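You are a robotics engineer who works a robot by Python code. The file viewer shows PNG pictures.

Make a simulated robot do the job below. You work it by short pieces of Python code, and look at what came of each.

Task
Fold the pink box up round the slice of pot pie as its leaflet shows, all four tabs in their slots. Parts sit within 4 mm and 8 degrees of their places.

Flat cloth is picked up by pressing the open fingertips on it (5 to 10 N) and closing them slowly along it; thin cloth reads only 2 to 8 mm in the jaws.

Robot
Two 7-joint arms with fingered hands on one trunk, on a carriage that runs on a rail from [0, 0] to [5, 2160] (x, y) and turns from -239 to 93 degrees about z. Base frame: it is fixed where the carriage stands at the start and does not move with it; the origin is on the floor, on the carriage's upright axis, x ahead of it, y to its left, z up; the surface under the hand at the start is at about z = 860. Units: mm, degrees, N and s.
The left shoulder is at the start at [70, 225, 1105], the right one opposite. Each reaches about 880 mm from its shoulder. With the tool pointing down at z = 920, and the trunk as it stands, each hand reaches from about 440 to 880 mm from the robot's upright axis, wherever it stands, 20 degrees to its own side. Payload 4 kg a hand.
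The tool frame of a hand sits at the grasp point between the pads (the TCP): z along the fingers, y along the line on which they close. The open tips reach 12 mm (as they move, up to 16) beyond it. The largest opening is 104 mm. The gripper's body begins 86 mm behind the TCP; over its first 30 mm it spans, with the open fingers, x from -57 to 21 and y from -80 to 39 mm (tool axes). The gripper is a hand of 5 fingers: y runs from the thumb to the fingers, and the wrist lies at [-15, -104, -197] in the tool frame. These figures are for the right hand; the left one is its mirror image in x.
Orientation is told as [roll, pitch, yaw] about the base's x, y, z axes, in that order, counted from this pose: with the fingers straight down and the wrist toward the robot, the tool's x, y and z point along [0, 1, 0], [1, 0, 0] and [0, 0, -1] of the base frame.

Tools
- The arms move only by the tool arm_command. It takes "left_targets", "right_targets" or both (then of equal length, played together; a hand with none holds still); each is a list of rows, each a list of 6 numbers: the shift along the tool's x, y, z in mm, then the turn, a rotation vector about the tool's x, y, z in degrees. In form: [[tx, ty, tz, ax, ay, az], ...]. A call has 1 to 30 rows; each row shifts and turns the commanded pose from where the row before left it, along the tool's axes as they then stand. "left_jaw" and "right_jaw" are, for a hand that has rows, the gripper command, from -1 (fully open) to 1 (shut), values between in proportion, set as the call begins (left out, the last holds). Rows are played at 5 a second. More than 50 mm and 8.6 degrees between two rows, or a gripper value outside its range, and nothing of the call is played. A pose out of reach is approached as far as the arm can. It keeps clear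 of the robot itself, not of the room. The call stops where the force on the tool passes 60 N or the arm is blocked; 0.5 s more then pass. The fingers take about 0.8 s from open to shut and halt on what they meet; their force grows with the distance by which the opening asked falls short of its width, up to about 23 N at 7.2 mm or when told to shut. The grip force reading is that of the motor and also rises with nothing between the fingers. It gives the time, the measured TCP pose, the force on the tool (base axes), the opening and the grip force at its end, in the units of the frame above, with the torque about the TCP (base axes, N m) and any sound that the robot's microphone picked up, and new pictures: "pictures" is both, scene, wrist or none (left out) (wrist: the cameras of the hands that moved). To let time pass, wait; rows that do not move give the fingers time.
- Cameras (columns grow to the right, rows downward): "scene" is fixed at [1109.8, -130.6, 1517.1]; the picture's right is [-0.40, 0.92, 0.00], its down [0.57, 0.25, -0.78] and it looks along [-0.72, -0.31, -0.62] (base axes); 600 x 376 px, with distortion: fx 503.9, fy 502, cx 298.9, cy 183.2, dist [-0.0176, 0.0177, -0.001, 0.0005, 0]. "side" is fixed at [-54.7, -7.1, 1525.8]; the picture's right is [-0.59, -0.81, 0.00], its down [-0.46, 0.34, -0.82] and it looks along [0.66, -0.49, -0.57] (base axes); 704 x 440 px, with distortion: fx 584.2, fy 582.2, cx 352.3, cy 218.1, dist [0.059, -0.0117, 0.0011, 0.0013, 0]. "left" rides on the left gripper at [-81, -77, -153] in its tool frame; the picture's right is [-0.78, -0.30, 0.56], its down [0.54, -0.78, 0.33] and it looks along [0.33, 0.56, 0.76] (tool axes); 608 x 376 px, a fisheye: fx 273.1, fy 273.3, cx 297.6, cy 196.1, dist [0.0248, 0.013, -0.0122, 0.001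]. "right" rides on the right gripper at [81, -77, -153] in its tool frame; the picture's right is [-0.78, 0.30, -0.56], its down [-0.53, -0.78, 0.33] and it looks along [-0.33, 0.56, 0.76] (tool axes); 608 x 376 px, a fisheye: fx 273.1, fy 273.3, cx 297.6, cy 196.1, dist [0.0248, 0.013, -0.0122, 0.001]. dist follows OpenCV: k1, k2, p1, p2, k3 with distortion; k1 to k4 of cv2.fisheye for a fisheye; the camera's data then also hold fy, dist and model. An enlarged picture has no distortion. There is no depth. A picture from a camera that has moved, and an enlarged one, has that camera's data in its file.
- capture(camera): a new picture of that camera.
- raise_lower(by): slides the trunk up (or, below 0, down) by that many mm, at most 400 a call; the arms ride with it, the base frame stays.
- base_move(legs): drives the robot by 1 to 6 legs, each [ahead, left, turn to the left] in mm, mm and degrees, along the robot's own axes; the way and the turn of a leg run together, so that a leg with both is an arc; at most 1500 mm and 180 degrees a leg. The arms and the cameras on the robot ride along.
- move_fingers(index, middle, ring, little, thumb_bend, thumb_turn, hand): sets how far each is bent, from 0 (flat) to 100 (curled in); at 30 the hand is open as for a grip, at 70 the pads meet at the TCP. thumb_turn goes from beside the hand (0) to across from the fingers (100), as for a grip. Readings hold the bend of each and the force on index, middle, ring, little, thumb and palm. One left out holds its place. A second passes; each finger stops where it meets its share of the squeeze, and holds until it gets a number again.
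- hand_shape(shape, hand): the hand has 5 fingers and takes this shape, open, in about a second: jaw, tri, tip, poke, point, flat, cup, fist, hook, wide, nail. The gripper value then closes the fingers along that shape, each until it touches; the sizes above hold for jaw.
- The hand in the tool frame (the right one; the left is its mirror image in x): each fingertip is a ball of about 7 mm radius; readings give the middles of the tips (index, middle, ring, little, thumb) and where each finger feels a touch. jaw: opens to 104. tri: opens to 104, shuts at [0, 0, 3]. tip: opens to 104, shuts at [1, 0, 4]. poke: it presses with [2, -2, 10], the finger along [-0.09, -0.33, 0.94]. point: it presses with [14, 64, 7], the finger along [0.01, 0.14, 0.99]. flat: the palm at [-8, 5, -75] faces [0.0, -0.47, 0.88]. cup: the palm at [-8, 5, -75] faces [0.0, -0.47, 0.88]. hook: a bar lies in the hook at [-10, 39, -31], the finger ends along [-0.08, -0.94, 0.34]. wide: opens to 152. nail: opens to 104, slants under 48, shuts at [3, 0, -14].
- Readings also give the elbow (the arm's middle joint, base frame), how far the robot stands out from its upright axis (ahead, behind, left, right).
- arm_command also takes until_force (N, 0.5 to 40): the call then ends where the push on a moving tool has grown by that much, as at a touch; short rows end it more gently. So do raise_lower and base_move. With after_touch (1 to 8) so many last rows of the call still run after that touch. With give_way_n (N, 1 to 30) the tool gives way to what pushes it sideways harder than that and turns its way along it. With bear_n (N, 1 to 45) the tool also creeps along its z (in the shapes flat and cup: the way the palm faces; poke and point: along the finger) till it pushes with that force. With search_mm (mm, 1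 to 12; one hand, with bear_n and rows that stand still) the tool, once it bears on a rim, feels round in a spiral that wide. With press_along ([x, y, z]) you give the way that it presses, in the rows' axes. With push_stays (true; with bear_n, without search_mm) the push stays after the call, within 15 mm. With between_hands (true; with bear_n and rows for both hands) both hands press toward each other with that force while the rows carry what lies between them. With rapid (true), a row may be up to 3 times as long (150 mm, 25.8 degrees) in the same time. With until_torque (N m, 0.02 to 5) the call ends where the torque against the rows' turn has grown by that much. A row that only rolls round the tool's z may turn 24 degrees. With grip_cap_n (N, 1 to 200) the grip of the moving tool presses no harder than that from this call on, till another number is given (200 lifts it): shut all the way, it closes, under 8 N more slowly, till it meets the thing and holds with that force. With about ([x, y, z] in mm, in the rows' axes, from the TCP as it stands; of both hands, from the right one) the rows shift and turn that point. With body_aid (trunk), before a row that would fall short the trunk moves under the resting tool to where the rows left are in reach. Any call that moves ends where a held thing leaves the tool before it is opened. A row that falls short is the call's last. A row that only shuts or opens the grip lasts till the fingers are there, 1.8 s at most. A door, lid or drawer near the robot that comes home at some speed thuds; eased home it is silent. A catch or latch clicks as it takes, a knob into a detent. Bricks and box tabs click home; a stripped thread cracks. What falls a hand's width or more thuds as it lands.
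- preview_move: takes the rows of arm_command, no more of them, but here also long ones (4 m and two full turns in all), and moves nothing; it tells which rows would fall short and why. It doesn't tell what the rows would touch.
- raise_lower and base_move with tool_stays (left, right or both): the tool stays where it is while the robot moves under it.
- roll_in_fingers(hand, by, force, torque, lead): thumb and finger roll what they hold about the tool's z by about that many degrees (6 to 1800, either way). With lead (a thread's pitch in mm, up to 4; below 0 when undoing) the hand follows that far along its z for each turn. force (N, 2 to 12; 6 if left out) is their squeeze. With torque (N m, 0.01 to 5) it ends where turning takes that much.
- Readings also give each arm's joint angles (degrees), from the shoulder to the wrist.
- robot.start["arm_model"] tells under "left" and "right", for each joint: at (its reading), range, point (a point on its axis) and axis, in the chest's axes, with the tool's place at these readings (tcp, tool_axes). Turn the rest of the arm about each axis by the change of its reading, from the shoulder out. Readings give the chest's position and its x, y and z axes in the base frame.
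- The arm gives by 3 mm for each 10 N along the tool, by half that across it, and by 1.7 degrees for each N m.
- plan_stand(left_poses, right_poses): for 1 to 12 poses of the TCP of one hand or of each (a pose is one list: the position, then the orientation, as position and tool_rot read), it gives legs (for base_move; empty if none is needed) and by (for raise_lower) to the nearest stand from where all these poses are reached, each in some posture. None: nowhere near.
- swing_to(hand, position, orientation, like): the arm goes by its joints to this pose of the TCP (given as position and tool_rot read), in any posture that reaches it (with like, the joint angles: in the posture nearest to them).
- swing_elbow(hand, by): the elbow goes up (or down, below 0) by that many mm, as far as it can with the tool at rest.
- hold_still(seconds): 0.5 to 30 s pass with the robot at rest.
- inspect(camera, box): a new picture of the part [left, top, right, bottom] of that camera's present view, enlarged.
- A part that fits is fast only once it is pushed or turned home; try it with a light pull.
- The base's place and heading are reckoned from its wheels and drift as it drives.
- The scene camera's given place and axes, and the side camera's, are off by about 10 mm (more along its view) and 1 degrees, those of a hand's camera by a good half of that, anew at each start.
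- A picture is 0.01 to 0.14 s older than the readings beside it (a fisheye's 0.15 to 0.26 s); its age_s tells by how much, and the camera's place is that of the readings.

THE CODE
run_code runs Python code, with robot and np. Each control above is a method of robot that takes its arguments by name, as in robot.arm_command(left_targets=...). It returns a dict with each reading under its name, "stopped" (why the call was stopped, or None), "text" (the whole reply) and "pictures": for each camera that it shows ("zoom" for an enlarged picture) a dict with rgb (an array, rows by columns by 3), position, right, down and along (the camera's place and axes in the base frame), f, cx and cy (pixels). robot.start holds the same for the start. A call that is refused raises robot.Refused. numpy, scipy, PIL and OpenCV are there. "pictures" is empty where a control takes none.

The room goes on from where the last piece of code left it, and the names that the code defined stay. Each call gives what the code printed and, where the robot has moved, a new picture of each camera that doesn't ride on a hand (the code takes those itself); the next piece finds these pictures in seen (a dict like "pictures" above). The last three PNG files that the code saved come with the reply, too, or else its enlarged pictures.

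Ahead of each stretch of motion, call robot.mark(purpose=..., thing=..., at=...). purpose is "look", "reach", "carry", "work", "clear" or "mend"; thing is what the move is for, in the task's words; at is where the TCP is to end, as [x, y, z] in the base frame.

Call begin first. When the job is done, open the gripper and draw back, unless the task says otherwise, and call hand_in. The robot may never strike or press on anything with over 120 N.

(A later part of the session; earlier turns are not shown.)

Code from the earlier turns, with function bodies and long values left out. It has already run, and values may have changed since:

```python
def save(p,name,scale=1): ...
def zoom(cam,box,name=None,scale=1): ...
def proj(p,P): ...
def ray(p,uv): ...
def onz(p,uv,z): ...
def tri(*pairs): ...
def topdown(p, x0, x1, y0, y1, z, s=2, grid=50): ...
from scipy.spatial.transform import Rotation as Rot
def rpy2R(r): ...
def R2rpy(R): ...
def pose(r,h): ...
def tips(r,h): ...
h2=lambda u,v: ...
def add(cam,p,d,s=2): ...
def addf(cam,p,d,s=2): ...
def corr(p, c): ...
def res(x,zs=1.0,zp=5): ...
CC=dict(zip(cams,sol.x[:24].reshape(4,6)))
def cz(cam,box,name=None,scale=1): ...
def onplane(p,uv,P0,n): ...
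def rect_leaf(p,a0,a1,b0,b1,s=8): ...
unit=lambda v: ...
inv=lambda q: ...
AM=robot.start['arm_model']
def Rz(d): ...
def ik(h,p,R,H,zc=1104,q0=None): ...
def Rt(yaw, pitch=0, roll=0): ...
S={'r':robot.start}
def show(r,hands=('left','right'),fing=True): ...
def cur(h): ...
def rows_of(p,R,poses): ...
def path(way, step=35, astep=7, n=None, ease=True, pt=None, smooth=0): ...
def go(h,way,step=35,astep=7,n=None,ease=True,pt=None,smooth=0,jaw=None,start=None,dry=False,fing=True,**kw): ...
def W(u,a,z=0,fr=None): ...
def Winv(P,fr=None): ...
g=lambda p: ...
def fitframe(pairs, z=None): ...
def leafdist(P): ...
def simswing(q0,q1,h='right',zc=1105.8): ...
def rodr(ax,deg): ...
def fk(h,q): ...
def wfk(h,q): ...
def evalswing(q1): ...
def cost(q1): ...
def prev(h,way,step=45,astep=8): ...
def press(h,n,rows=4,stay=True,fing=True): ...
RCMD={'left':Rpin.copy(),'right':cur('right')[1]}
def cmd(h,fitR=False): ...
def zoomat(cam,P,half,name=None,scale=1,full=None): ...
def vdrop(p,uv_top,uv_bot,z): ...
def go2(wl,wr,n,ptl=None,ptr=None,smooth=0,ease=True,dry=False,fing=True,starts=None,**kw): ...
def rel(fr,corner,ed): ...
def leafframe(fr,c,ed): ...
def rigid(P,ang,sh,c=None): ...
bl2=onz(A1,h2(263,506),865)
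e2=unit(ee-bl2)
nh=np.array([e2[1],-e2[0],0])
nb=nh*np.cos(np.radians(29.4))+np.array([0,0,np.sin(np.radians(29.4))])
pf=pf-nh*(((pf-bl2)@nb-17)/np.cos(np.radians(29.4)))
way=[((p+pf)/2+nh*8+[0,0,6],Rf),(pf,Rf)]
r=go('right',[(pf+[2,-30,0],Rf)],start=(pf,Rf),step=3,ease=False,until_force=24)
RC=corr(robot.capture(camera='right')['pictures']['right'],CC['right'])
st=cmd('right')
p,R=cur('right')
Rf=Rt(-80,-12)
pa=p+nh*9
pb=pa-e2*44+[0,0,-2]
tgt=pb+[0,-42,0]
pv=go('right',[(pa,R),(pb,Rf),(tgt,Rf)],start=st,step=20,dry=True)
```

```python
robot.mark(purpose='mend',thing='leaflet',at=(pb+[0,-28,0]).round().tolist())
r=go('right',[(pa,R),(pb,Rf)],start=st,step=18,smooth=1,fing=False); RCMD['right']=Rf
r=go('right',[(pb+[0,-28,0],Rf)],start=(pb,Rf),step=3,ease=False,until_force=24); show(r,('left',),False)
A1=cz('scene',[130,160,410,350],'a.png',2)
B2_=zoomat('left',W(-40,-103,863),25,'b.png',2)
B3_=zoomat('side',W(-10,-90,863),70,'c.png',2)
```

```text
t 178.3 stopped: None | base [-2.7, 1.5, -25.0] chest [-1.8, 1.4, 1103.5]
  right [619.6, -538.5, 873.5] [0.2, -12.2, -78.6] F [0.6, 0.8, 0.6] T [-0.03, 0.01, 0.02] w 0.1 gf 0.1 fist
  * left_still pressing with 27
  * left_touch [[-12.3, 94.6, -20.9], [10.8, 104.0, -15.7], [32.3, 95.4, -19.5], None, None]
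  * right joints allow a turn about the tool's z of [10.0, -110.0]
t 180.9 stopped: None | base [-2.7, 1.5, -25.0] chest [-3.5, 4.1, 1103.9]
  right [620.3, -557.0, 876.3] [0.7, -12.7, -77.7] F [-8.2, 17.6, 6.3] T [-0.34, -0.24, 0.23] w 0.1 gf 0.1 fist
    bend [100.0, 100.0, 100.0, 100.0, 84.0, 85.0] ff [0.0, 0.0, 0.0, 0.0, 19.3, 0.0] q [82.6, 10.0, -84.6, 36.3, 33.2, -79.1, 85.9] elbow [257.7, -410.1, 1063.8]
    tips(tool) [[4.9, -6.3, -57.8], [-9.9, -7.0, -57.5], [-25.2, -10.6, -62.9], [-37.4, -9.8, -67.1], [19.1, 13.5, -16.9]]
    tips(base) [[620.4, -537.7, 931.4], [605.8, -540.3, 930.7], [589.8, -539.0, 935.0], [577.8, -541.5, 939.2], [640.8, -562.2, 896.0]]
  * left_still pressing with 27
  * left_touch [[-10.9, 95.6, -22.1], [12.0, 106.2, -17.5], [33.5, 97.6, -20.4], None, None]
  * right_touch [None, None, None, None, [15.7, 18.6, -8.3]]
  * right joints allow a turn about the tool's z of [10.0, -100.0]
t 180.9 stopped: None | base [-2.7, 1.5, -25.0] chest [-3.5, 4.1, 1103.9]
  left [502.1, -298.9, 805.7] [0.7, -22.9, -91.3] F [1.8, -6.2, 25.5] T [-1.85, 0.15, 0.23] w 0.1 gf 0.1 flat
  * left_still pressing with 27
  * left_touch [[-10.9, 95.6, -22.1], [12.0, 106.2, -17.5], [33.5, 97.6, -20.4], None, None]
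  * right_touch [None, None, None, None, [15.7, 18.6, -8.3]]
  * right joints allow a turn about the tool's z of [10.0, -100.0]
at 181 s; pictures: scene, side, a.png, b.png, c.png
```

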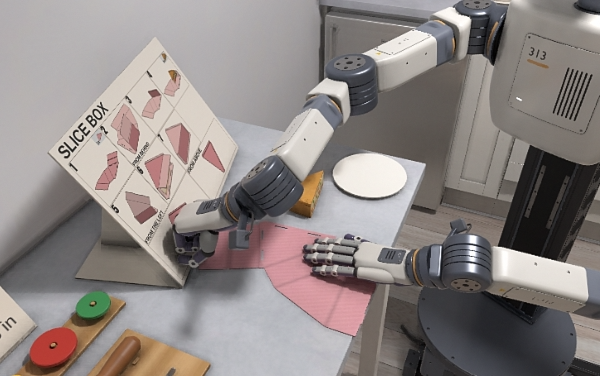

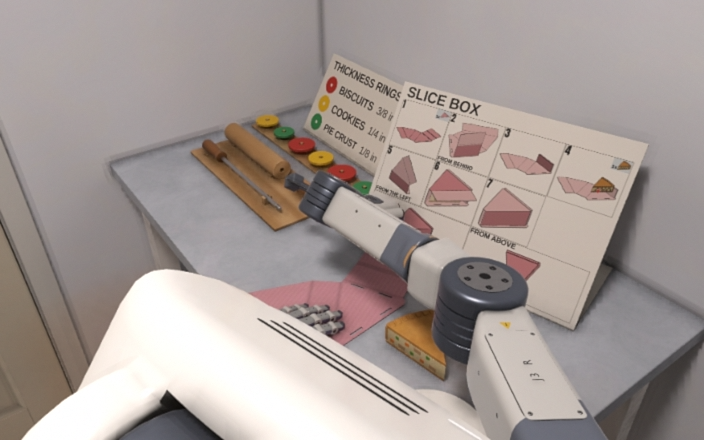

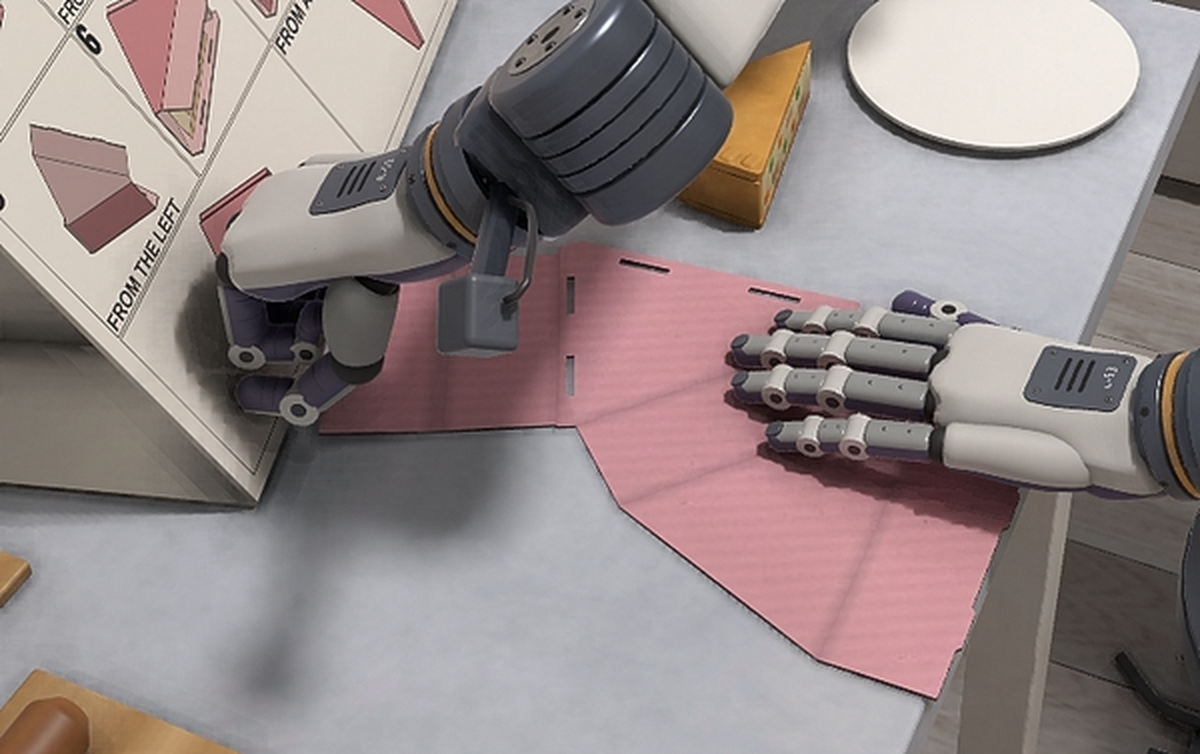

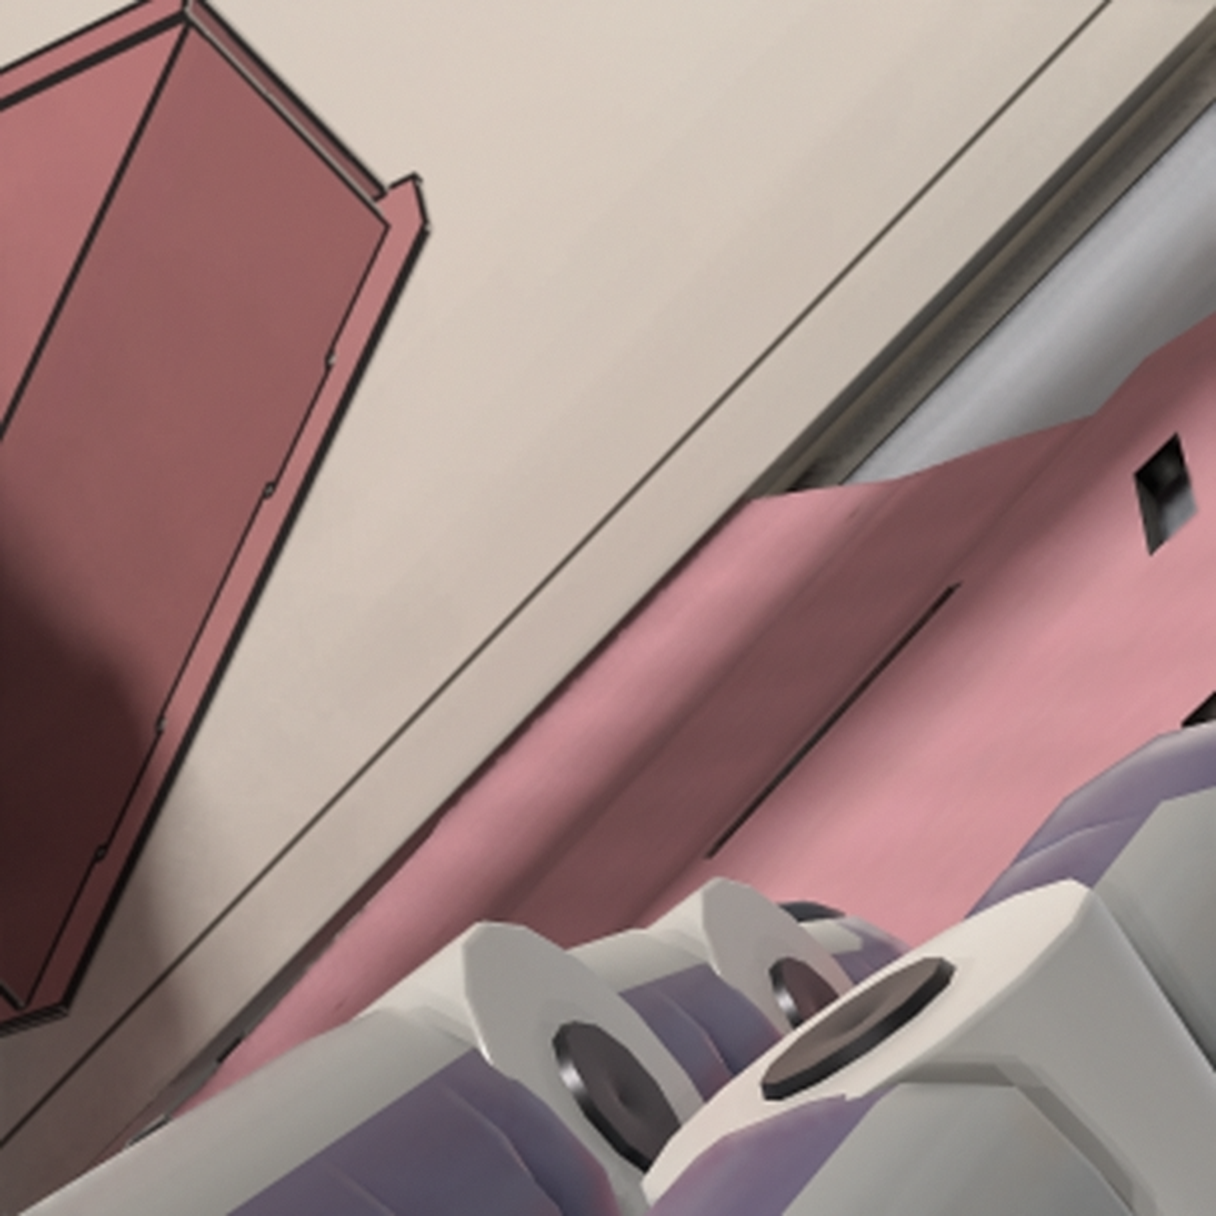

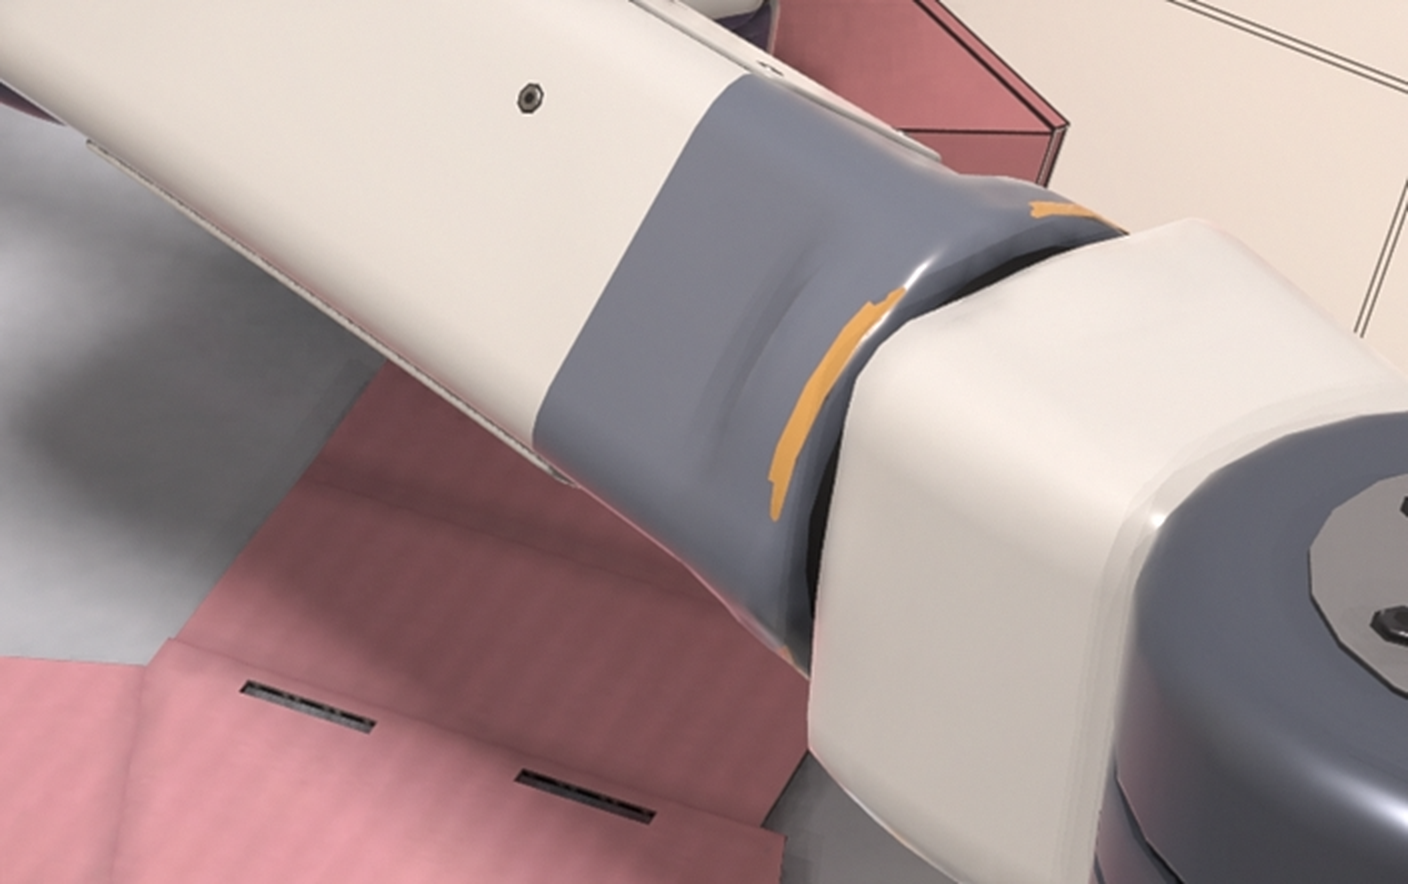

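```python
r=press('left',33,rows=3,fing=False)
st=cmd('right'); p,R=st
TH=np.array([15.7,18.6,-8.3]); R2=Rt(-80,-18)
c=p+R@TH; tgt=c+np.array([0.62,-0.78,0])*20-R2@TH
pv=go('right',[(tgt,R2)],start=st,n=8,pt=TH,ease=False,dry=True); assert 'every row' in pv['text']
robot.mark(purpose='mend',thing='leaflet',at=tgt.round().tolist())
r=go('right',[(tgt,R2)],start=st,n=8,pt=TH,ease=False,until_force=14); show(r,('left',)); RCMD['right']=R2
A1=cz('scene',[130,160,410,350],'a.png',2)
B2_=zoomat('left',W(-40,-103,863),25,'b.png',2)
```

```text
t 182.1 stopped: None | base [-2.7, 1.5, -25.0] chest [-3.8, 4.3, 1103.9]
  left [501.8, -298.3, 804.6] [0.8, -23.4, -91.2] F [4.7, -10.0, 30.1] T [-1.99, 0.15, 0.32] w 0.1 gf 0.0 flat
  * left_mean force [3.84, -8.85, 28.88]
  * left_still pressing with 33
  * left_touch [[-11.0, 96.1, -21.7], [10.5, 106.4, -17.8], [32.9, 97.2, -20.8], None, None]
  * right_mean force [-9.45, 20.23, 4.6]
  * right_touch [None, None, None, None, [16.0, 21.7, -11.4]]
  * left joints allow a turn about the tool's z of [150.0, -110.0]
  cmd right [ 619.7 -565.8  871.8] [  0. -12. -80.] fit [  0.8 -11.3 -79.6] minus measured [ -1.9 -11.2  -3.2]
8 every row is in reach
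right fingertips at the last pose, as now bent (base frame): [[633.0, -558.0, 923.0], [618.0, -560.0, 923.0], [603.0, -558.0, 927.0], [591.0, -559.0, 931.0], [654.0, -588.0, 893.0]]
t 184.2 stopped: stopped in row 8 (right hand): the force on the tool changed by as much as was asked; the commanded pose now lies on the row's line, as far along as the tool got | base [-2.7, 1.4, -25.0] chest [-3.8, 3.8, 1105.2]
  right [633.9, -562.6, 878.6] [1.5, -18.8, -77.4] F [-7.8, 11.6, 6.3] T [-0.43, -0.34, 0.06] w 0.1 gf 0.1 fist
    bend [100.0, 100.0, 100.0, 100.0, 87.0, 84.0] ff [0.0, 0.0, 0.0, 0.1, 15.5, 0.1] q [82.2, 7.4, -87.0, 33.1, 28.3, -76.5, 88.6] elbow [265.4, -396.6, 1056.9]
    tips(tool) [[5.4, -5.2, -58.6], [-9.9, -7.0, -57.5], [-25.2, -10.6, -62.9], [-37.4, -9.8, -67.1], [20.2, 23.1, -23.2]]
    tips(base) [[632.5, -538.5, 932.5], [617.3, -540.6, 930.5], [601.1, -539.1, 934.1], [589.0, -541.3, 938.0], [656.1, -572.2, 908.5]]
  * left_still pressing with 33
  * left_touch [[-12.4, 94.9, -21.3], [11.3, 105.4, -15.8], [32.4, 97.1, -20.8], None, None]
  * right_touch [None, None, None, None, [15.8, 29.2, -17.0]]
  * right joints allow a turn about the tool's z of [0.0, -100.0]
  * stopped in row 8 (right hand) the force on the tool changed by as much as was asked; the commanded pose now lies on the row's line, as far along as the tool got
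t 184.2 stopped: stopped in row 8 (right hand): the force on the tool changed by as much as was asked; the commanded pose now lies on the row's line, as far along as the tool got | base [-2.7, 1.4, -25.0] chest [-3.8, 3.8, 1105.2]
  left [503.2, -301.0, 805.1] [0.7, -23.8, -90.9] F [6.2, -9.9, 32.8] T [-2.14, 0.24, 0.41] w 0.1 gf 0.0 flat
    bend [0.0, 0.0, 0.0, 0.0, 70.0, 0.0] ff [13.0, 15.5, 4.1, 0.1, 0.0, 0.0] q [46.7, 21.6, -55.1, 88.5, 69.0, -43.2, -23.0] elbow [422.2, 173.7, 891.2]
    tips(tool) [[-12.0, 96.2, -24.8], [11.1, 105.6, -20.0], [32.5, 97.2, -24.4], [55.7, 76.1, -37.0], [-40.6, 55.9, -46.8]]
    tips(base) [[489.7, -378.9, 866.5], [512.7, -389.7, 866.1], [534.2, -380.4, 867.0], [557.6, -356.3, 870.3], [461.5, -332.8, 870.0]]
  * left_still pressing with 33
  * left_touch [[-12.4, 94.9, -21.3], [11.3, 105.4, -15.8], [32.4, 97.1, -20.8], None, None]
  * right_touch [None, None, None, None, [15.8, 29.2, -17.0]]
  * right joints allow a turn about the tool's z of [0.0, -100.0]
  * stopped in row 8 (right hand) the force on the tool changed by as much as was asked; the commanded pose now lies on the row's line, as far along as the tool got
at 184 s; pictures: scene, side, a.png, b.png
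```

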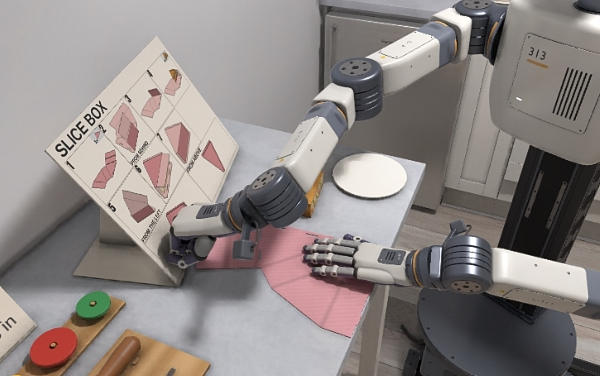

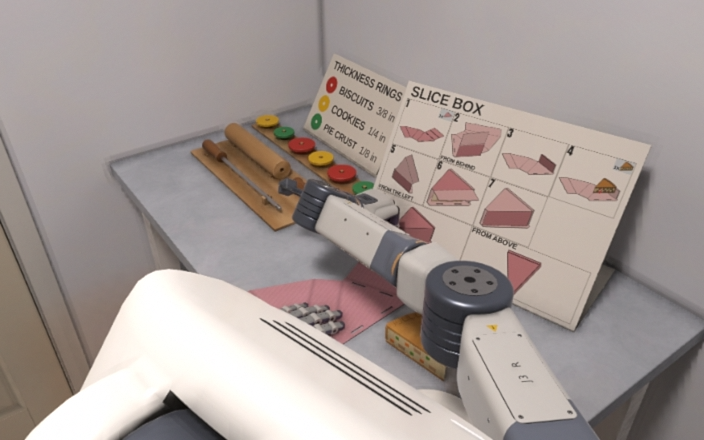

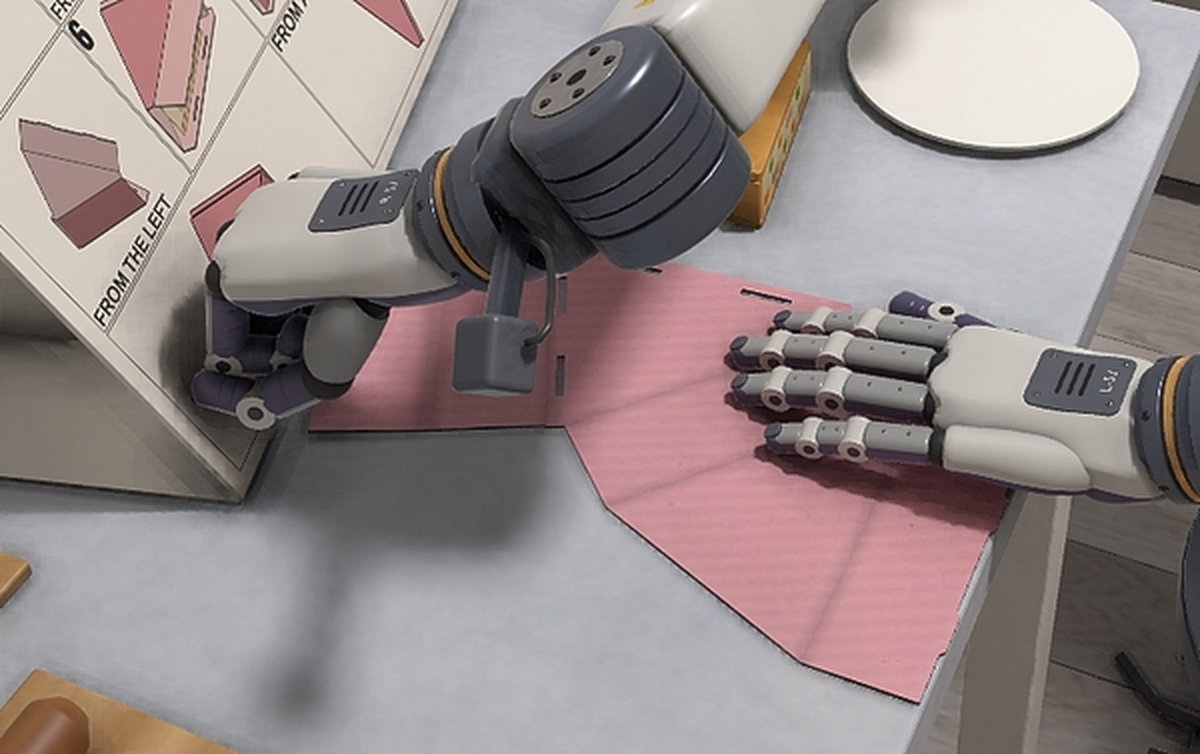

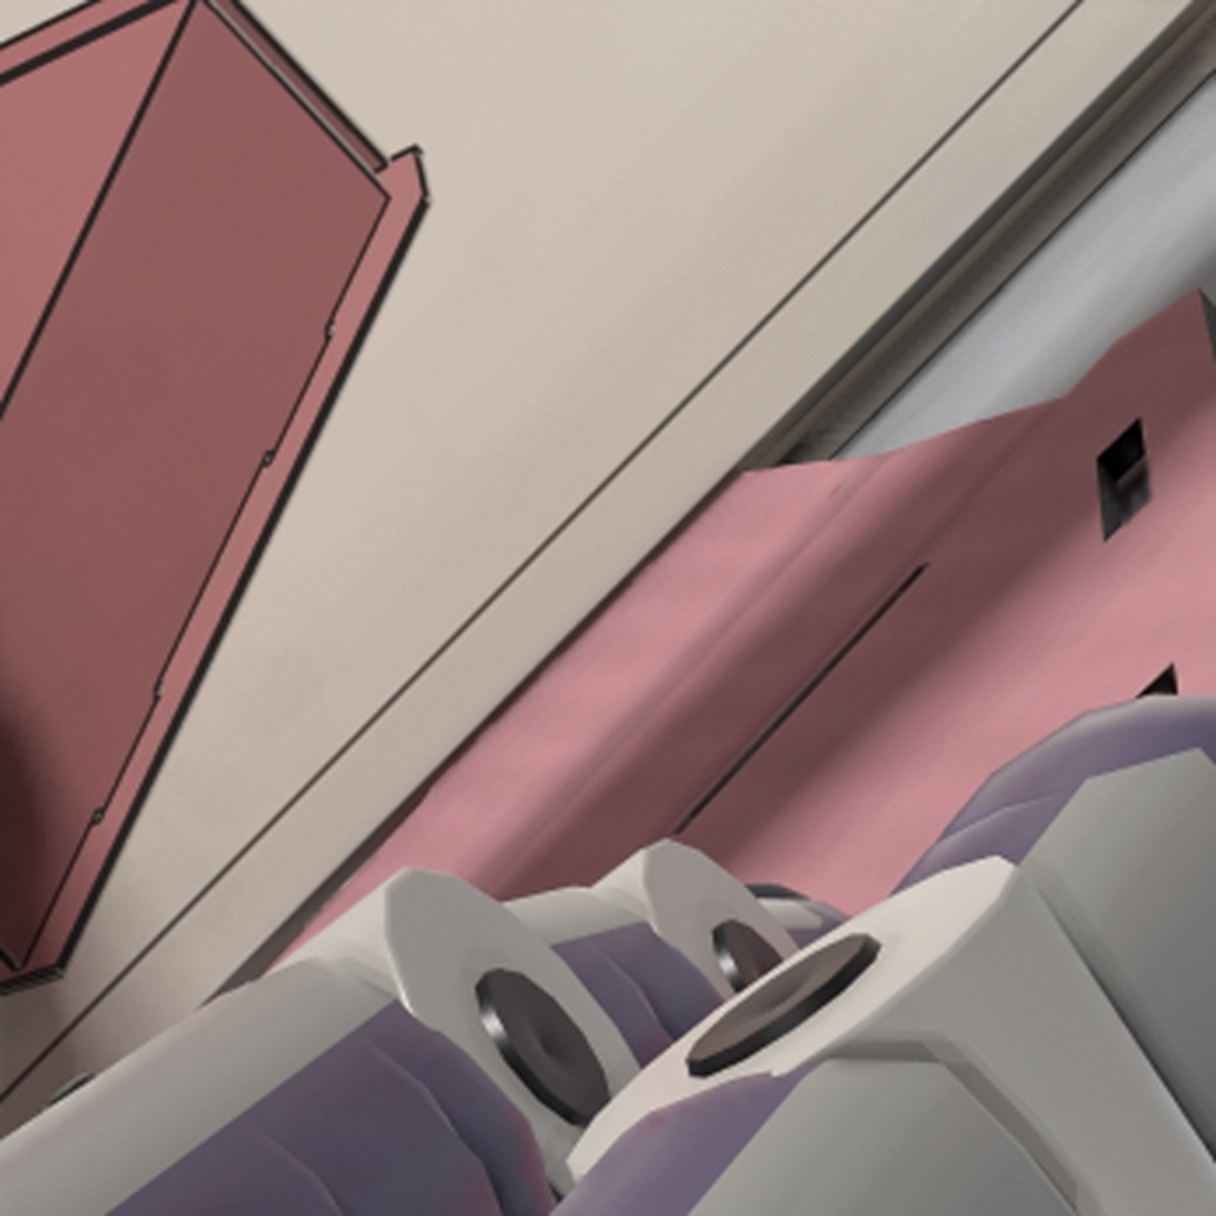

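```python
DS=cz('side',[500,230,680,343],'a.png',2)
FR=fitframe({k:onz(A1,h2(*uv),863.1) for k,uv in dict(B2=(565,427),W1=(606,508),L1=(802,662),F1=(919,702),S4=(766,296),A1=(309,430)).items()})
bl2=onz(A1,h2(243,499),865); ee=onz(A1,h2(456,3),865); print(bl2,unit(ee-bl2))
```

```text
frame [ 534.32 -479.35] 26.08 res [1.5 1.3 0.5 0.6 0.8 1.4]
[ 673.   -552.06  865.  ] [-0.96 -0.27  0.  ]
at 184 s; pictures: a.png
```

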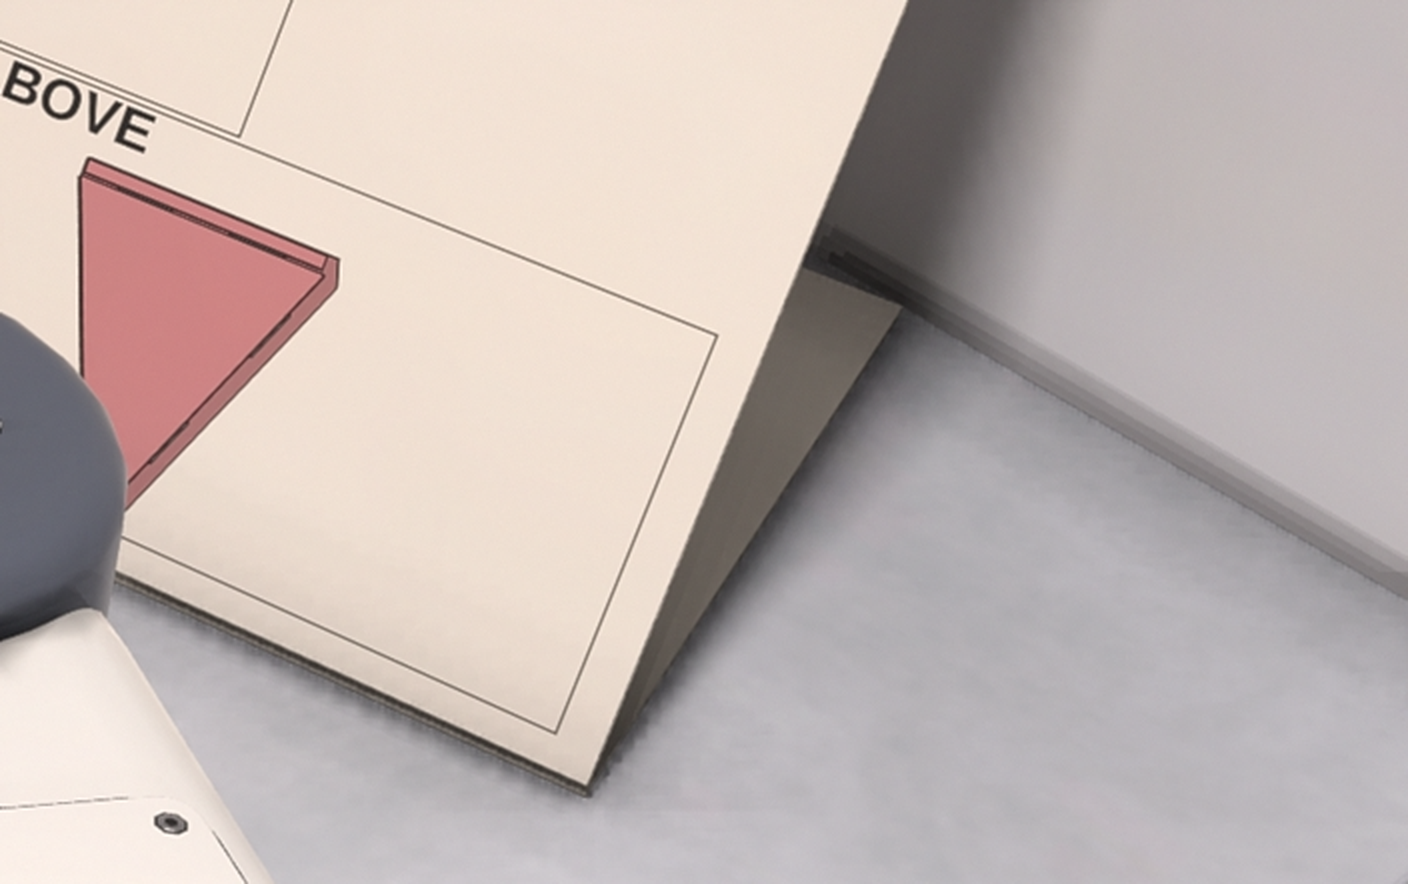

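```python
ps=robot.capture(camera='scene')['pictures']['scene']
pd_=robot.capture(camera='side')['pictures']['side']
from PIL import Image
Image.fromarray(ps['rgb']).resize((1200,752),Image.LANCZOS).save('scene_now.png')
Image.fromarray(pd_['rgb']).resize((1408,880),Image.LANCZOS).save('side_now.png')
```

```text
at 184 s; pictures: scene_now.png, side_now.png
```

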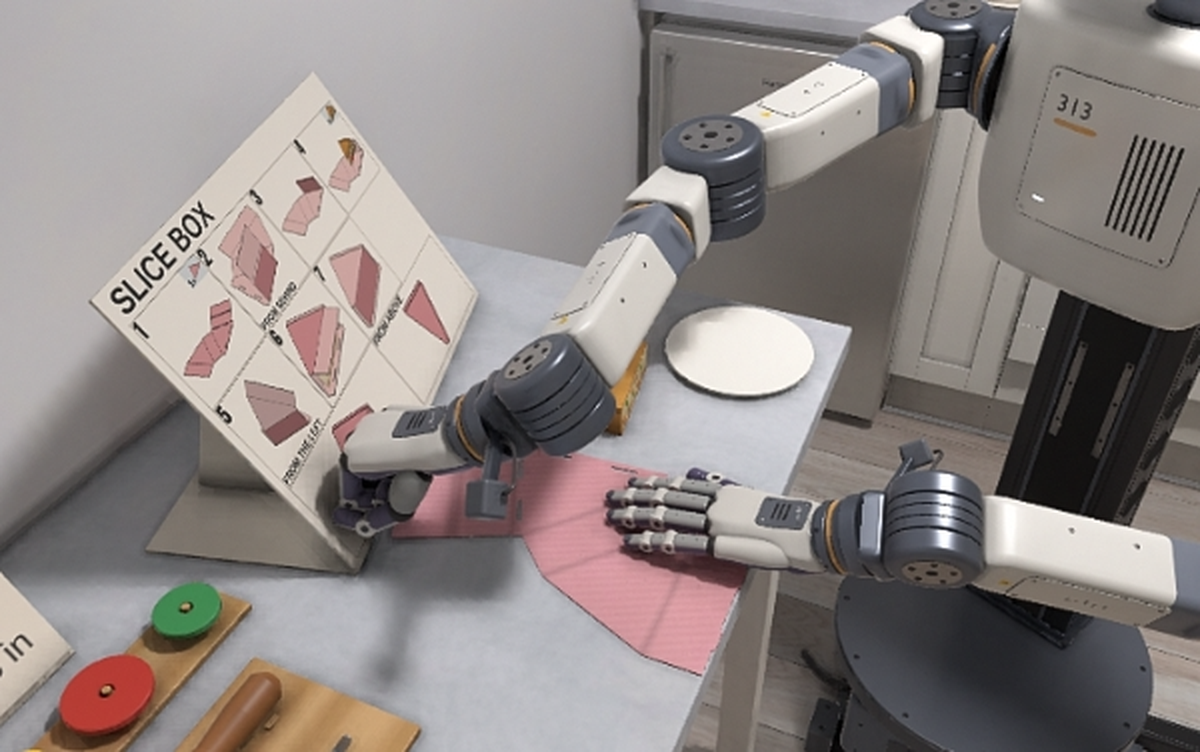

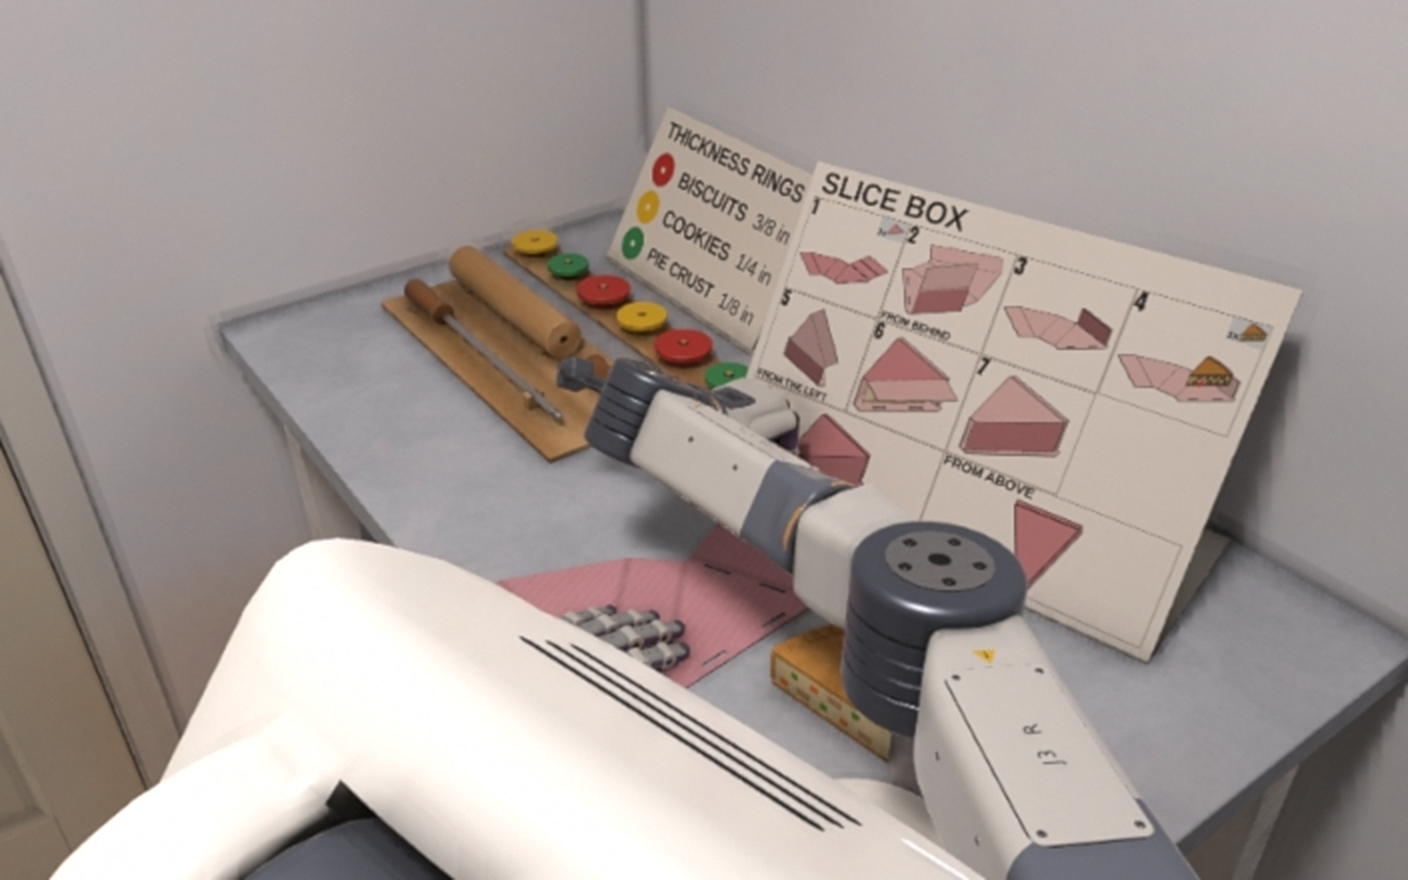

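```python
print(CC)
psc=corr(ps,CC['scene']); pdc=corr(pd_,CC['side'])
print('FR',FR,'bl2',bl2,'e2',e2,'nh',nh)
# corners of the board
TL,_=tri((psc,h2(89,301)),(pdc,h2(818,162))); TR,_2=tri((psc,h2(315,72)),(pdc,h2(1300,291))); BR,_3=tri((psc,h2(478,294)),(pdc,h2(1150,660)))
print(TL,_,TR,_2,BR,_3, onz(psc,h2(358,572),861))
print(onz(pdc,h2(1150,660),861), onz(psc,h2(478,294),861))
print(S['r']['text'])
```

```text
{'scene': array([ 0.34, -0.79,  0.31, -2.42, -7.99, 16.86]), 'side': array([ 0.12, -0.17,  0.77, -1.29, -4.92, -2.03]), 'right': array([-0.24,  0.01, -0.37, -0.9 ,  0.35,  8.5 ]), 'left': array([-0.33, -0.2 , -0.38,  3.64, -1.62,  9.34])}
FR {'O': array([ 534.32, -479.35]), 'ang': np.float64(26.0786523834979)} bl2 [ 673.   -552.06  865.  ] e2 [-0.96 -0.29  0.  ] nh [-0.29  0.96  0.  ]
[ 711.91 -699.33 1124.11] [0.2, 0.2] [ 307.54 -806.18 1122.6 ] [0.5, 0.5] [ 268.88 -664.38  863.9 ] [0.1, 0.1] [ 670.19 -555.67  861.  ]
[ 270.25 -667.1   861.  ] [ 265.09 -666.85  861.  ]
time_s: 184.2
left_position: [503.2, -301.0, 805.1]
left_tool_rot: [0.7, -23.8, -90.9]
left_contact_force: [6.2, -9.9, 32.8]
left_still pressing with: 33
left_ft_torque: [-2.14, 0.24, 0.41]
left_grip_width: 0.1
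left_grip_force: 0.0
left_shape: flat
left_bend: [0.0, 0.0, 0.0, 0.0, 70.0, 0.0]
left_finger forces: [13.0, 15.5, 4.1, 0.1, 0.0, 0.0]
left_fingertips: [[-12.0, 96.2, -24.8], [11.1, 105.6, -20.0], [32.5, 97.2, -24.4], [55.7, 76.1, -37.0], [-40.6, 55.9, -46.8]]
left_touch: [[-12.4, 94.9, -21.3], [11.3, 105.4, -15.8], [32.4, 97.1, -20.8], -, -]
left_joint angles: [46.7, 21.6, -55.1, 88.5, 69.0, -43.2, -23.0]
left_elbow: [422.2, 173.7, 891.2]
right_position: [633.9, -562.6, 878.6]
right_tool_rot: [1.5, -18.8, -77.4]
right_contact_force: [-7.8, 11.6, 6.3]
right_ft_torque: [-0.43, -0.34, 0.06]
right_grip_width: 0.1
right_grip_force: 0.1
right_shape: fist
right_bend: [100.0, 100.0, 100.0, 100.0, 87.0, 84.0]
right_finger forces: [0.0, 0.0, 0.0, 0.1, 15.5, 0.1]
right_fingertips: [[5.4, -5.2, -58.6], [-9.9, -7.0, -57.5], [-25.2, -10.6, -62.9], [-37.4, -9.8, -67.1], [20.2, 23.1, -23.2]]
right_touch: [-, -, -, -, [15.8, 29.2, -17.0]]
right_joint angles: [82.2, 7.4, -87.0, 33.1, 28.3, -76.5, 88.6]
right_elbow: [265.4, -396.6, 1056.9]
right joints allow a turn about the tool's z of: [0.0, -100.0]
trunk travel left (down, up): [-600.0, 340.0]
robot x, y, heading: [-2.7, 1.4, -25.0]
stands out: [848.0, 1108.0, 2216.0, 314.0]
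chest position: [-3.8, 3.8, 1105.2]
chest axes: [[0.9079, -0.4192, 0.0056], [0.4192, 0.9079, -0.0017], [-0.0044, 0.0039, 1.0]]
stopped in row 8 (right hand): the force on the tool changed by as much as was asked; the commanded pose now lies on the row's line, as far along as the tool got
at 184 s; pictures: none, as the robot has not moved
```

```python
BLc=np.array([672,-555,864.]); ex=unit((TL-TR)*[1,1,0]+(BLc-BR)*[1,1,0]); upv=unit(TR-BR); upv=unit(upv-ex*(upv@ex)); nb=np.cross(ex,upv); 
if nb[1]<0: nb=-nb
print(ex,upv,nb,np.degrees(np.arctan2(ex[1],ex[0])))
bl2=BLc.copy(); e2=-ex; nh=np.array([-ex[1],ex[0],0])
def Rg(beta):
    z=np.cos(np.radians(beta))*ex-np.sin(np.radians(beta))*upv; y=-nb; return np.stack([np.cross(y,z),y,z],1)
q0=np.array(S['r']['right_joint angles'])
print(AM['right']['range'])
for beta in (0,10,20,35):
    R=Rg(beta); G=BR+105*upv+20*ex
    q,e,m,el=ik('right',G,R,-25,q0=[30,40,-30,80,0,0,0])
    print(beta,G.round(0),R2rpy(R).round(1),q.round(0),round(e,2),round(m,1),el.round(0),'wrist',(G+R@[-15,-104,-197]).round(0))
R=Rg(15); G=BR+105*upv+20*ex; PG=G-65*R[:,2]
p0,R0=cmd('right')
from scipy.spatial.transform import Slerp
def mixR(A,B,t): return Slerp([0,1],Rot.from_matrix([A,B]))(t).as_matrix()
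way=[(np.array([590,-500,945.]),R0),(np.array([400,-540,985.]),mixR(R0,R,0.35)),(np.array([215,-640,985.]),mixR(R0,R,0.85)),(PG,R),(G,R)]
r=go('right',way,step=45,astep=8,start=(p0,R0),dry=True)
```

```text
[0.97 0.26 0.  ] [ 0.13 -0.48  0.87] [-0.22  0.84  0.49] 14.99082197529401
[[-66.0, 170.0], [-23.0, 147.0], [-147.0, 147.0], [2.0, 144.0], [-164.0, 164.0], [-115.0, 115.0], [-172.0, 172.0]]
0 [ 302. -709.  955.] [ 90.   29.6 -75. ] [  2.  40.  33.  99.  70. -54.  84.] 0.0 45.4 [-105. -450.  852.] wrist [  86. -666.  994.]
10 [ 302. -709.  955.] [ 80.   29.6 -75. ] [  0.  51.  28.  96.  75. -56.  83.] 0.0 48.0 [-128. -485.  895.] wrist [  91. -682. 1023.]
20 [ 302. -709.  955.] [ 70.   29.6 -75. ] [  1.  61.  22.  93.  81. -57.  81.] 0.0 51.1 [-141. -515.  946.] wrist [ 101. -697. 1053.]
35 [ 302. -709.  955.] [ 55.   29.6 -75. ] [ 11.  76.   3.  87.  91. -60.  76.] 0.0 55.3 [-139. -547. 1027.] wrist [ 127. -714. 1094.]
  cmd right [ 633.2 -567.5  875. ] [ -0. -18. -80.] fit [  1.4 -16.5 -78.9] minus measured [-0.7 -4.9 -3.6]
18 every row is in reach
right fingertips at the last pose, as now bent (base frame): [[258.0, -745.0, 971.0], [252.0, -738.0, 959.0], [241.0, -732.0, 949.0], [233.0, -729.0, 940.0], [302.0, -760.0, 962.0]]
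at 184 s; pictures: scene, side
```

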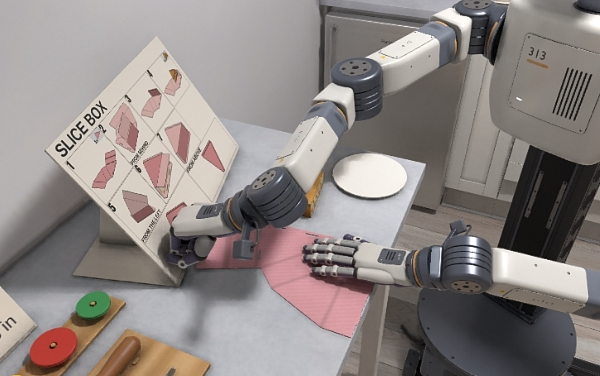

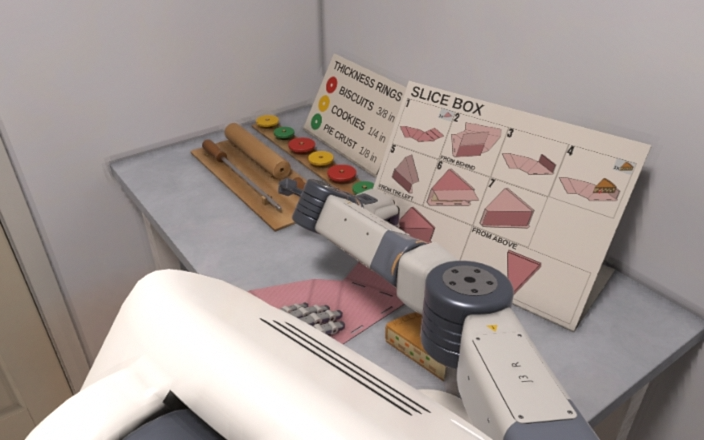

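```python
P3=np.array([205,-635,990.])
robot.mark(purpose='mend',thing='leaflet (its foot clamps the box flap)',at=P3.tolist())
way=[(np.array([600,-515,930.]),R0),(np.array([400,-525,990.]),mixR(R0,R,0.4)),(P3,mixR(R0,R,0.95))]
r=go('right',way,step=40,astep=7,start=(p0,R0),smooth=2); RCMD['right']=way[-1][1]
show(r,('left',))
r=robot.hand_shape(shape='jaw',hand='right'); show(r,('right',))
pr=corr(robot.capture(camera='right')['pictures']['right'],CC['right']); save(pr,'r.png',2)
a=cz('scene',[160,210,280,285],'flap.png',2)
```

```text
t 188.7 stopped: None | base [-2.7, 1.5, -25.0] chest [-2.9, 2.9, 1102.4]
  right [208.9, -653.0, 986.4] [71.2, 27.6, -74.0] F [-0.1, -0.6, -0.2] T [-0.01, -0.01, -0.04] w 0.1 gf 0.1 fist
    bend [100.0, 100.0, 100.0, 100.0, 87.0, 85.0] ff [0.1, 0.0, 0.0, 0.1, 0.0, 0.0] q [76.4, 112.6, -85.7, 110.5, 122.2, -24.8, 68.3] elbow [-262.3, -483.2, 1129.7]
    tips(tool) [[5.2, -5.6, -57.7], [-9.9, -7.0, -57.5], [-25.2, -10.6, -62.9], [-37.4, -9.8, -67.1], [20.0, 18.3, -20.4]]
    tips(base) [[159.6, -673.3, 1009.8], [153.0, -667.0, 997.8], [140.8, -661.0, 988.1], [132.1, -659.3, 978.7], [204.3, -683.5, 1000.5]]
  * left_still pressing with 33
  * left_touch [[-11.7, 95.1, -20.3], [10.2, 104.9, -16.6], [32.4, 95.6, -19.6], None, None]
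  * right joints allow a turn about the tool's z of [140.0, -100.0]
t 188.7 stopped: None | base [-2.7, 1.5, -25.0] chest [-2.9, 2.9, 1102.4]
  left [502.6, -298.3, 804.4] [1.2, -24.2, -91.7] F [0.7, 0.1, 32.1] T [-2.65, -0.03, 0.01] w 96.2 gf 0.1 flat
    bend [0.0, 0.0, 0.0, 0.0, 70.0, 0.0] ff [12.3, 17.0, 2.9, 0.0, 0.0, 0.1] q [46.5, 22.2, -54.9, 89.2, 69.9, -43.0, -24.2] elbow [420.9, 178.8, 887.6]
    tips(tool) [[-12.0, 96.2, -24.8], [9.9, 105.9, -19.5], [32.5, 97.7, -24.8], [55.7, 76.1, -37.0], [-40.6, 55.9, -46.8]]
    tips(base) [[487.8, -375.6, 866.2], [509.5, -387.1, 865.8], [532.2, -377.9, 867.7], [555.9, -353.7, 870.4], [460.1, -329.2, 869.2]]
  * left_still pressing with 33
  * left_touch [[-11.7, 95.1, -20.3], [10.2, 104.9, -16.6], [32.4, 95.6, -19.6], None, None]
  * right joints allow a turn about the tool's z of [140.0, -100.0]
t 189.7 stopped: None | base [-2.7, 1.5, -25.0] chest [-2.9, 3.0, 1102.4]
  right [208.9, -652.9, 986.3] [71.2, 27.6, -74.0] F [0.6, -0.2, -0.2] T [-0.04, 0.02, 0.0] w 93.9 gf 0.1 jaw
    bend [33.0, 36.0, 35.0, 41.0, 33.0, 96.0] ff [0.1, 0.1, 0.0, 0.0, 0.0, 0.0] q [76.4, 112.6, -85.8, 110.5, 122.2, -24.8, 68.2] elbow [-262.3, -483.2, 1129.7]
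    tips(tool) [[7.2, 55.8, 4.2], [-10.5, 51.0, 4.7], [-26.5, 52.5, 1.6], [-43.2, 46.4, -14.8], [1.3, -56.7, 2.4]]
    tips(base) [[229.3, -701.1, 965.3], [220.9, -691.0, 952.5], [211.7, -688.2, 939.3], [188.8, -684.0, 932.8], [197.7, -604.1, 1013.0]]
  * left_still pressing with 33
  * left_touch [[-12.5, 94.7, -20.6], [9.9, 105.3, -15.6], [33.2, 95.7, -20.0], None, None]
at 190 s; pictures: scene, side, r.png, flap.png
```

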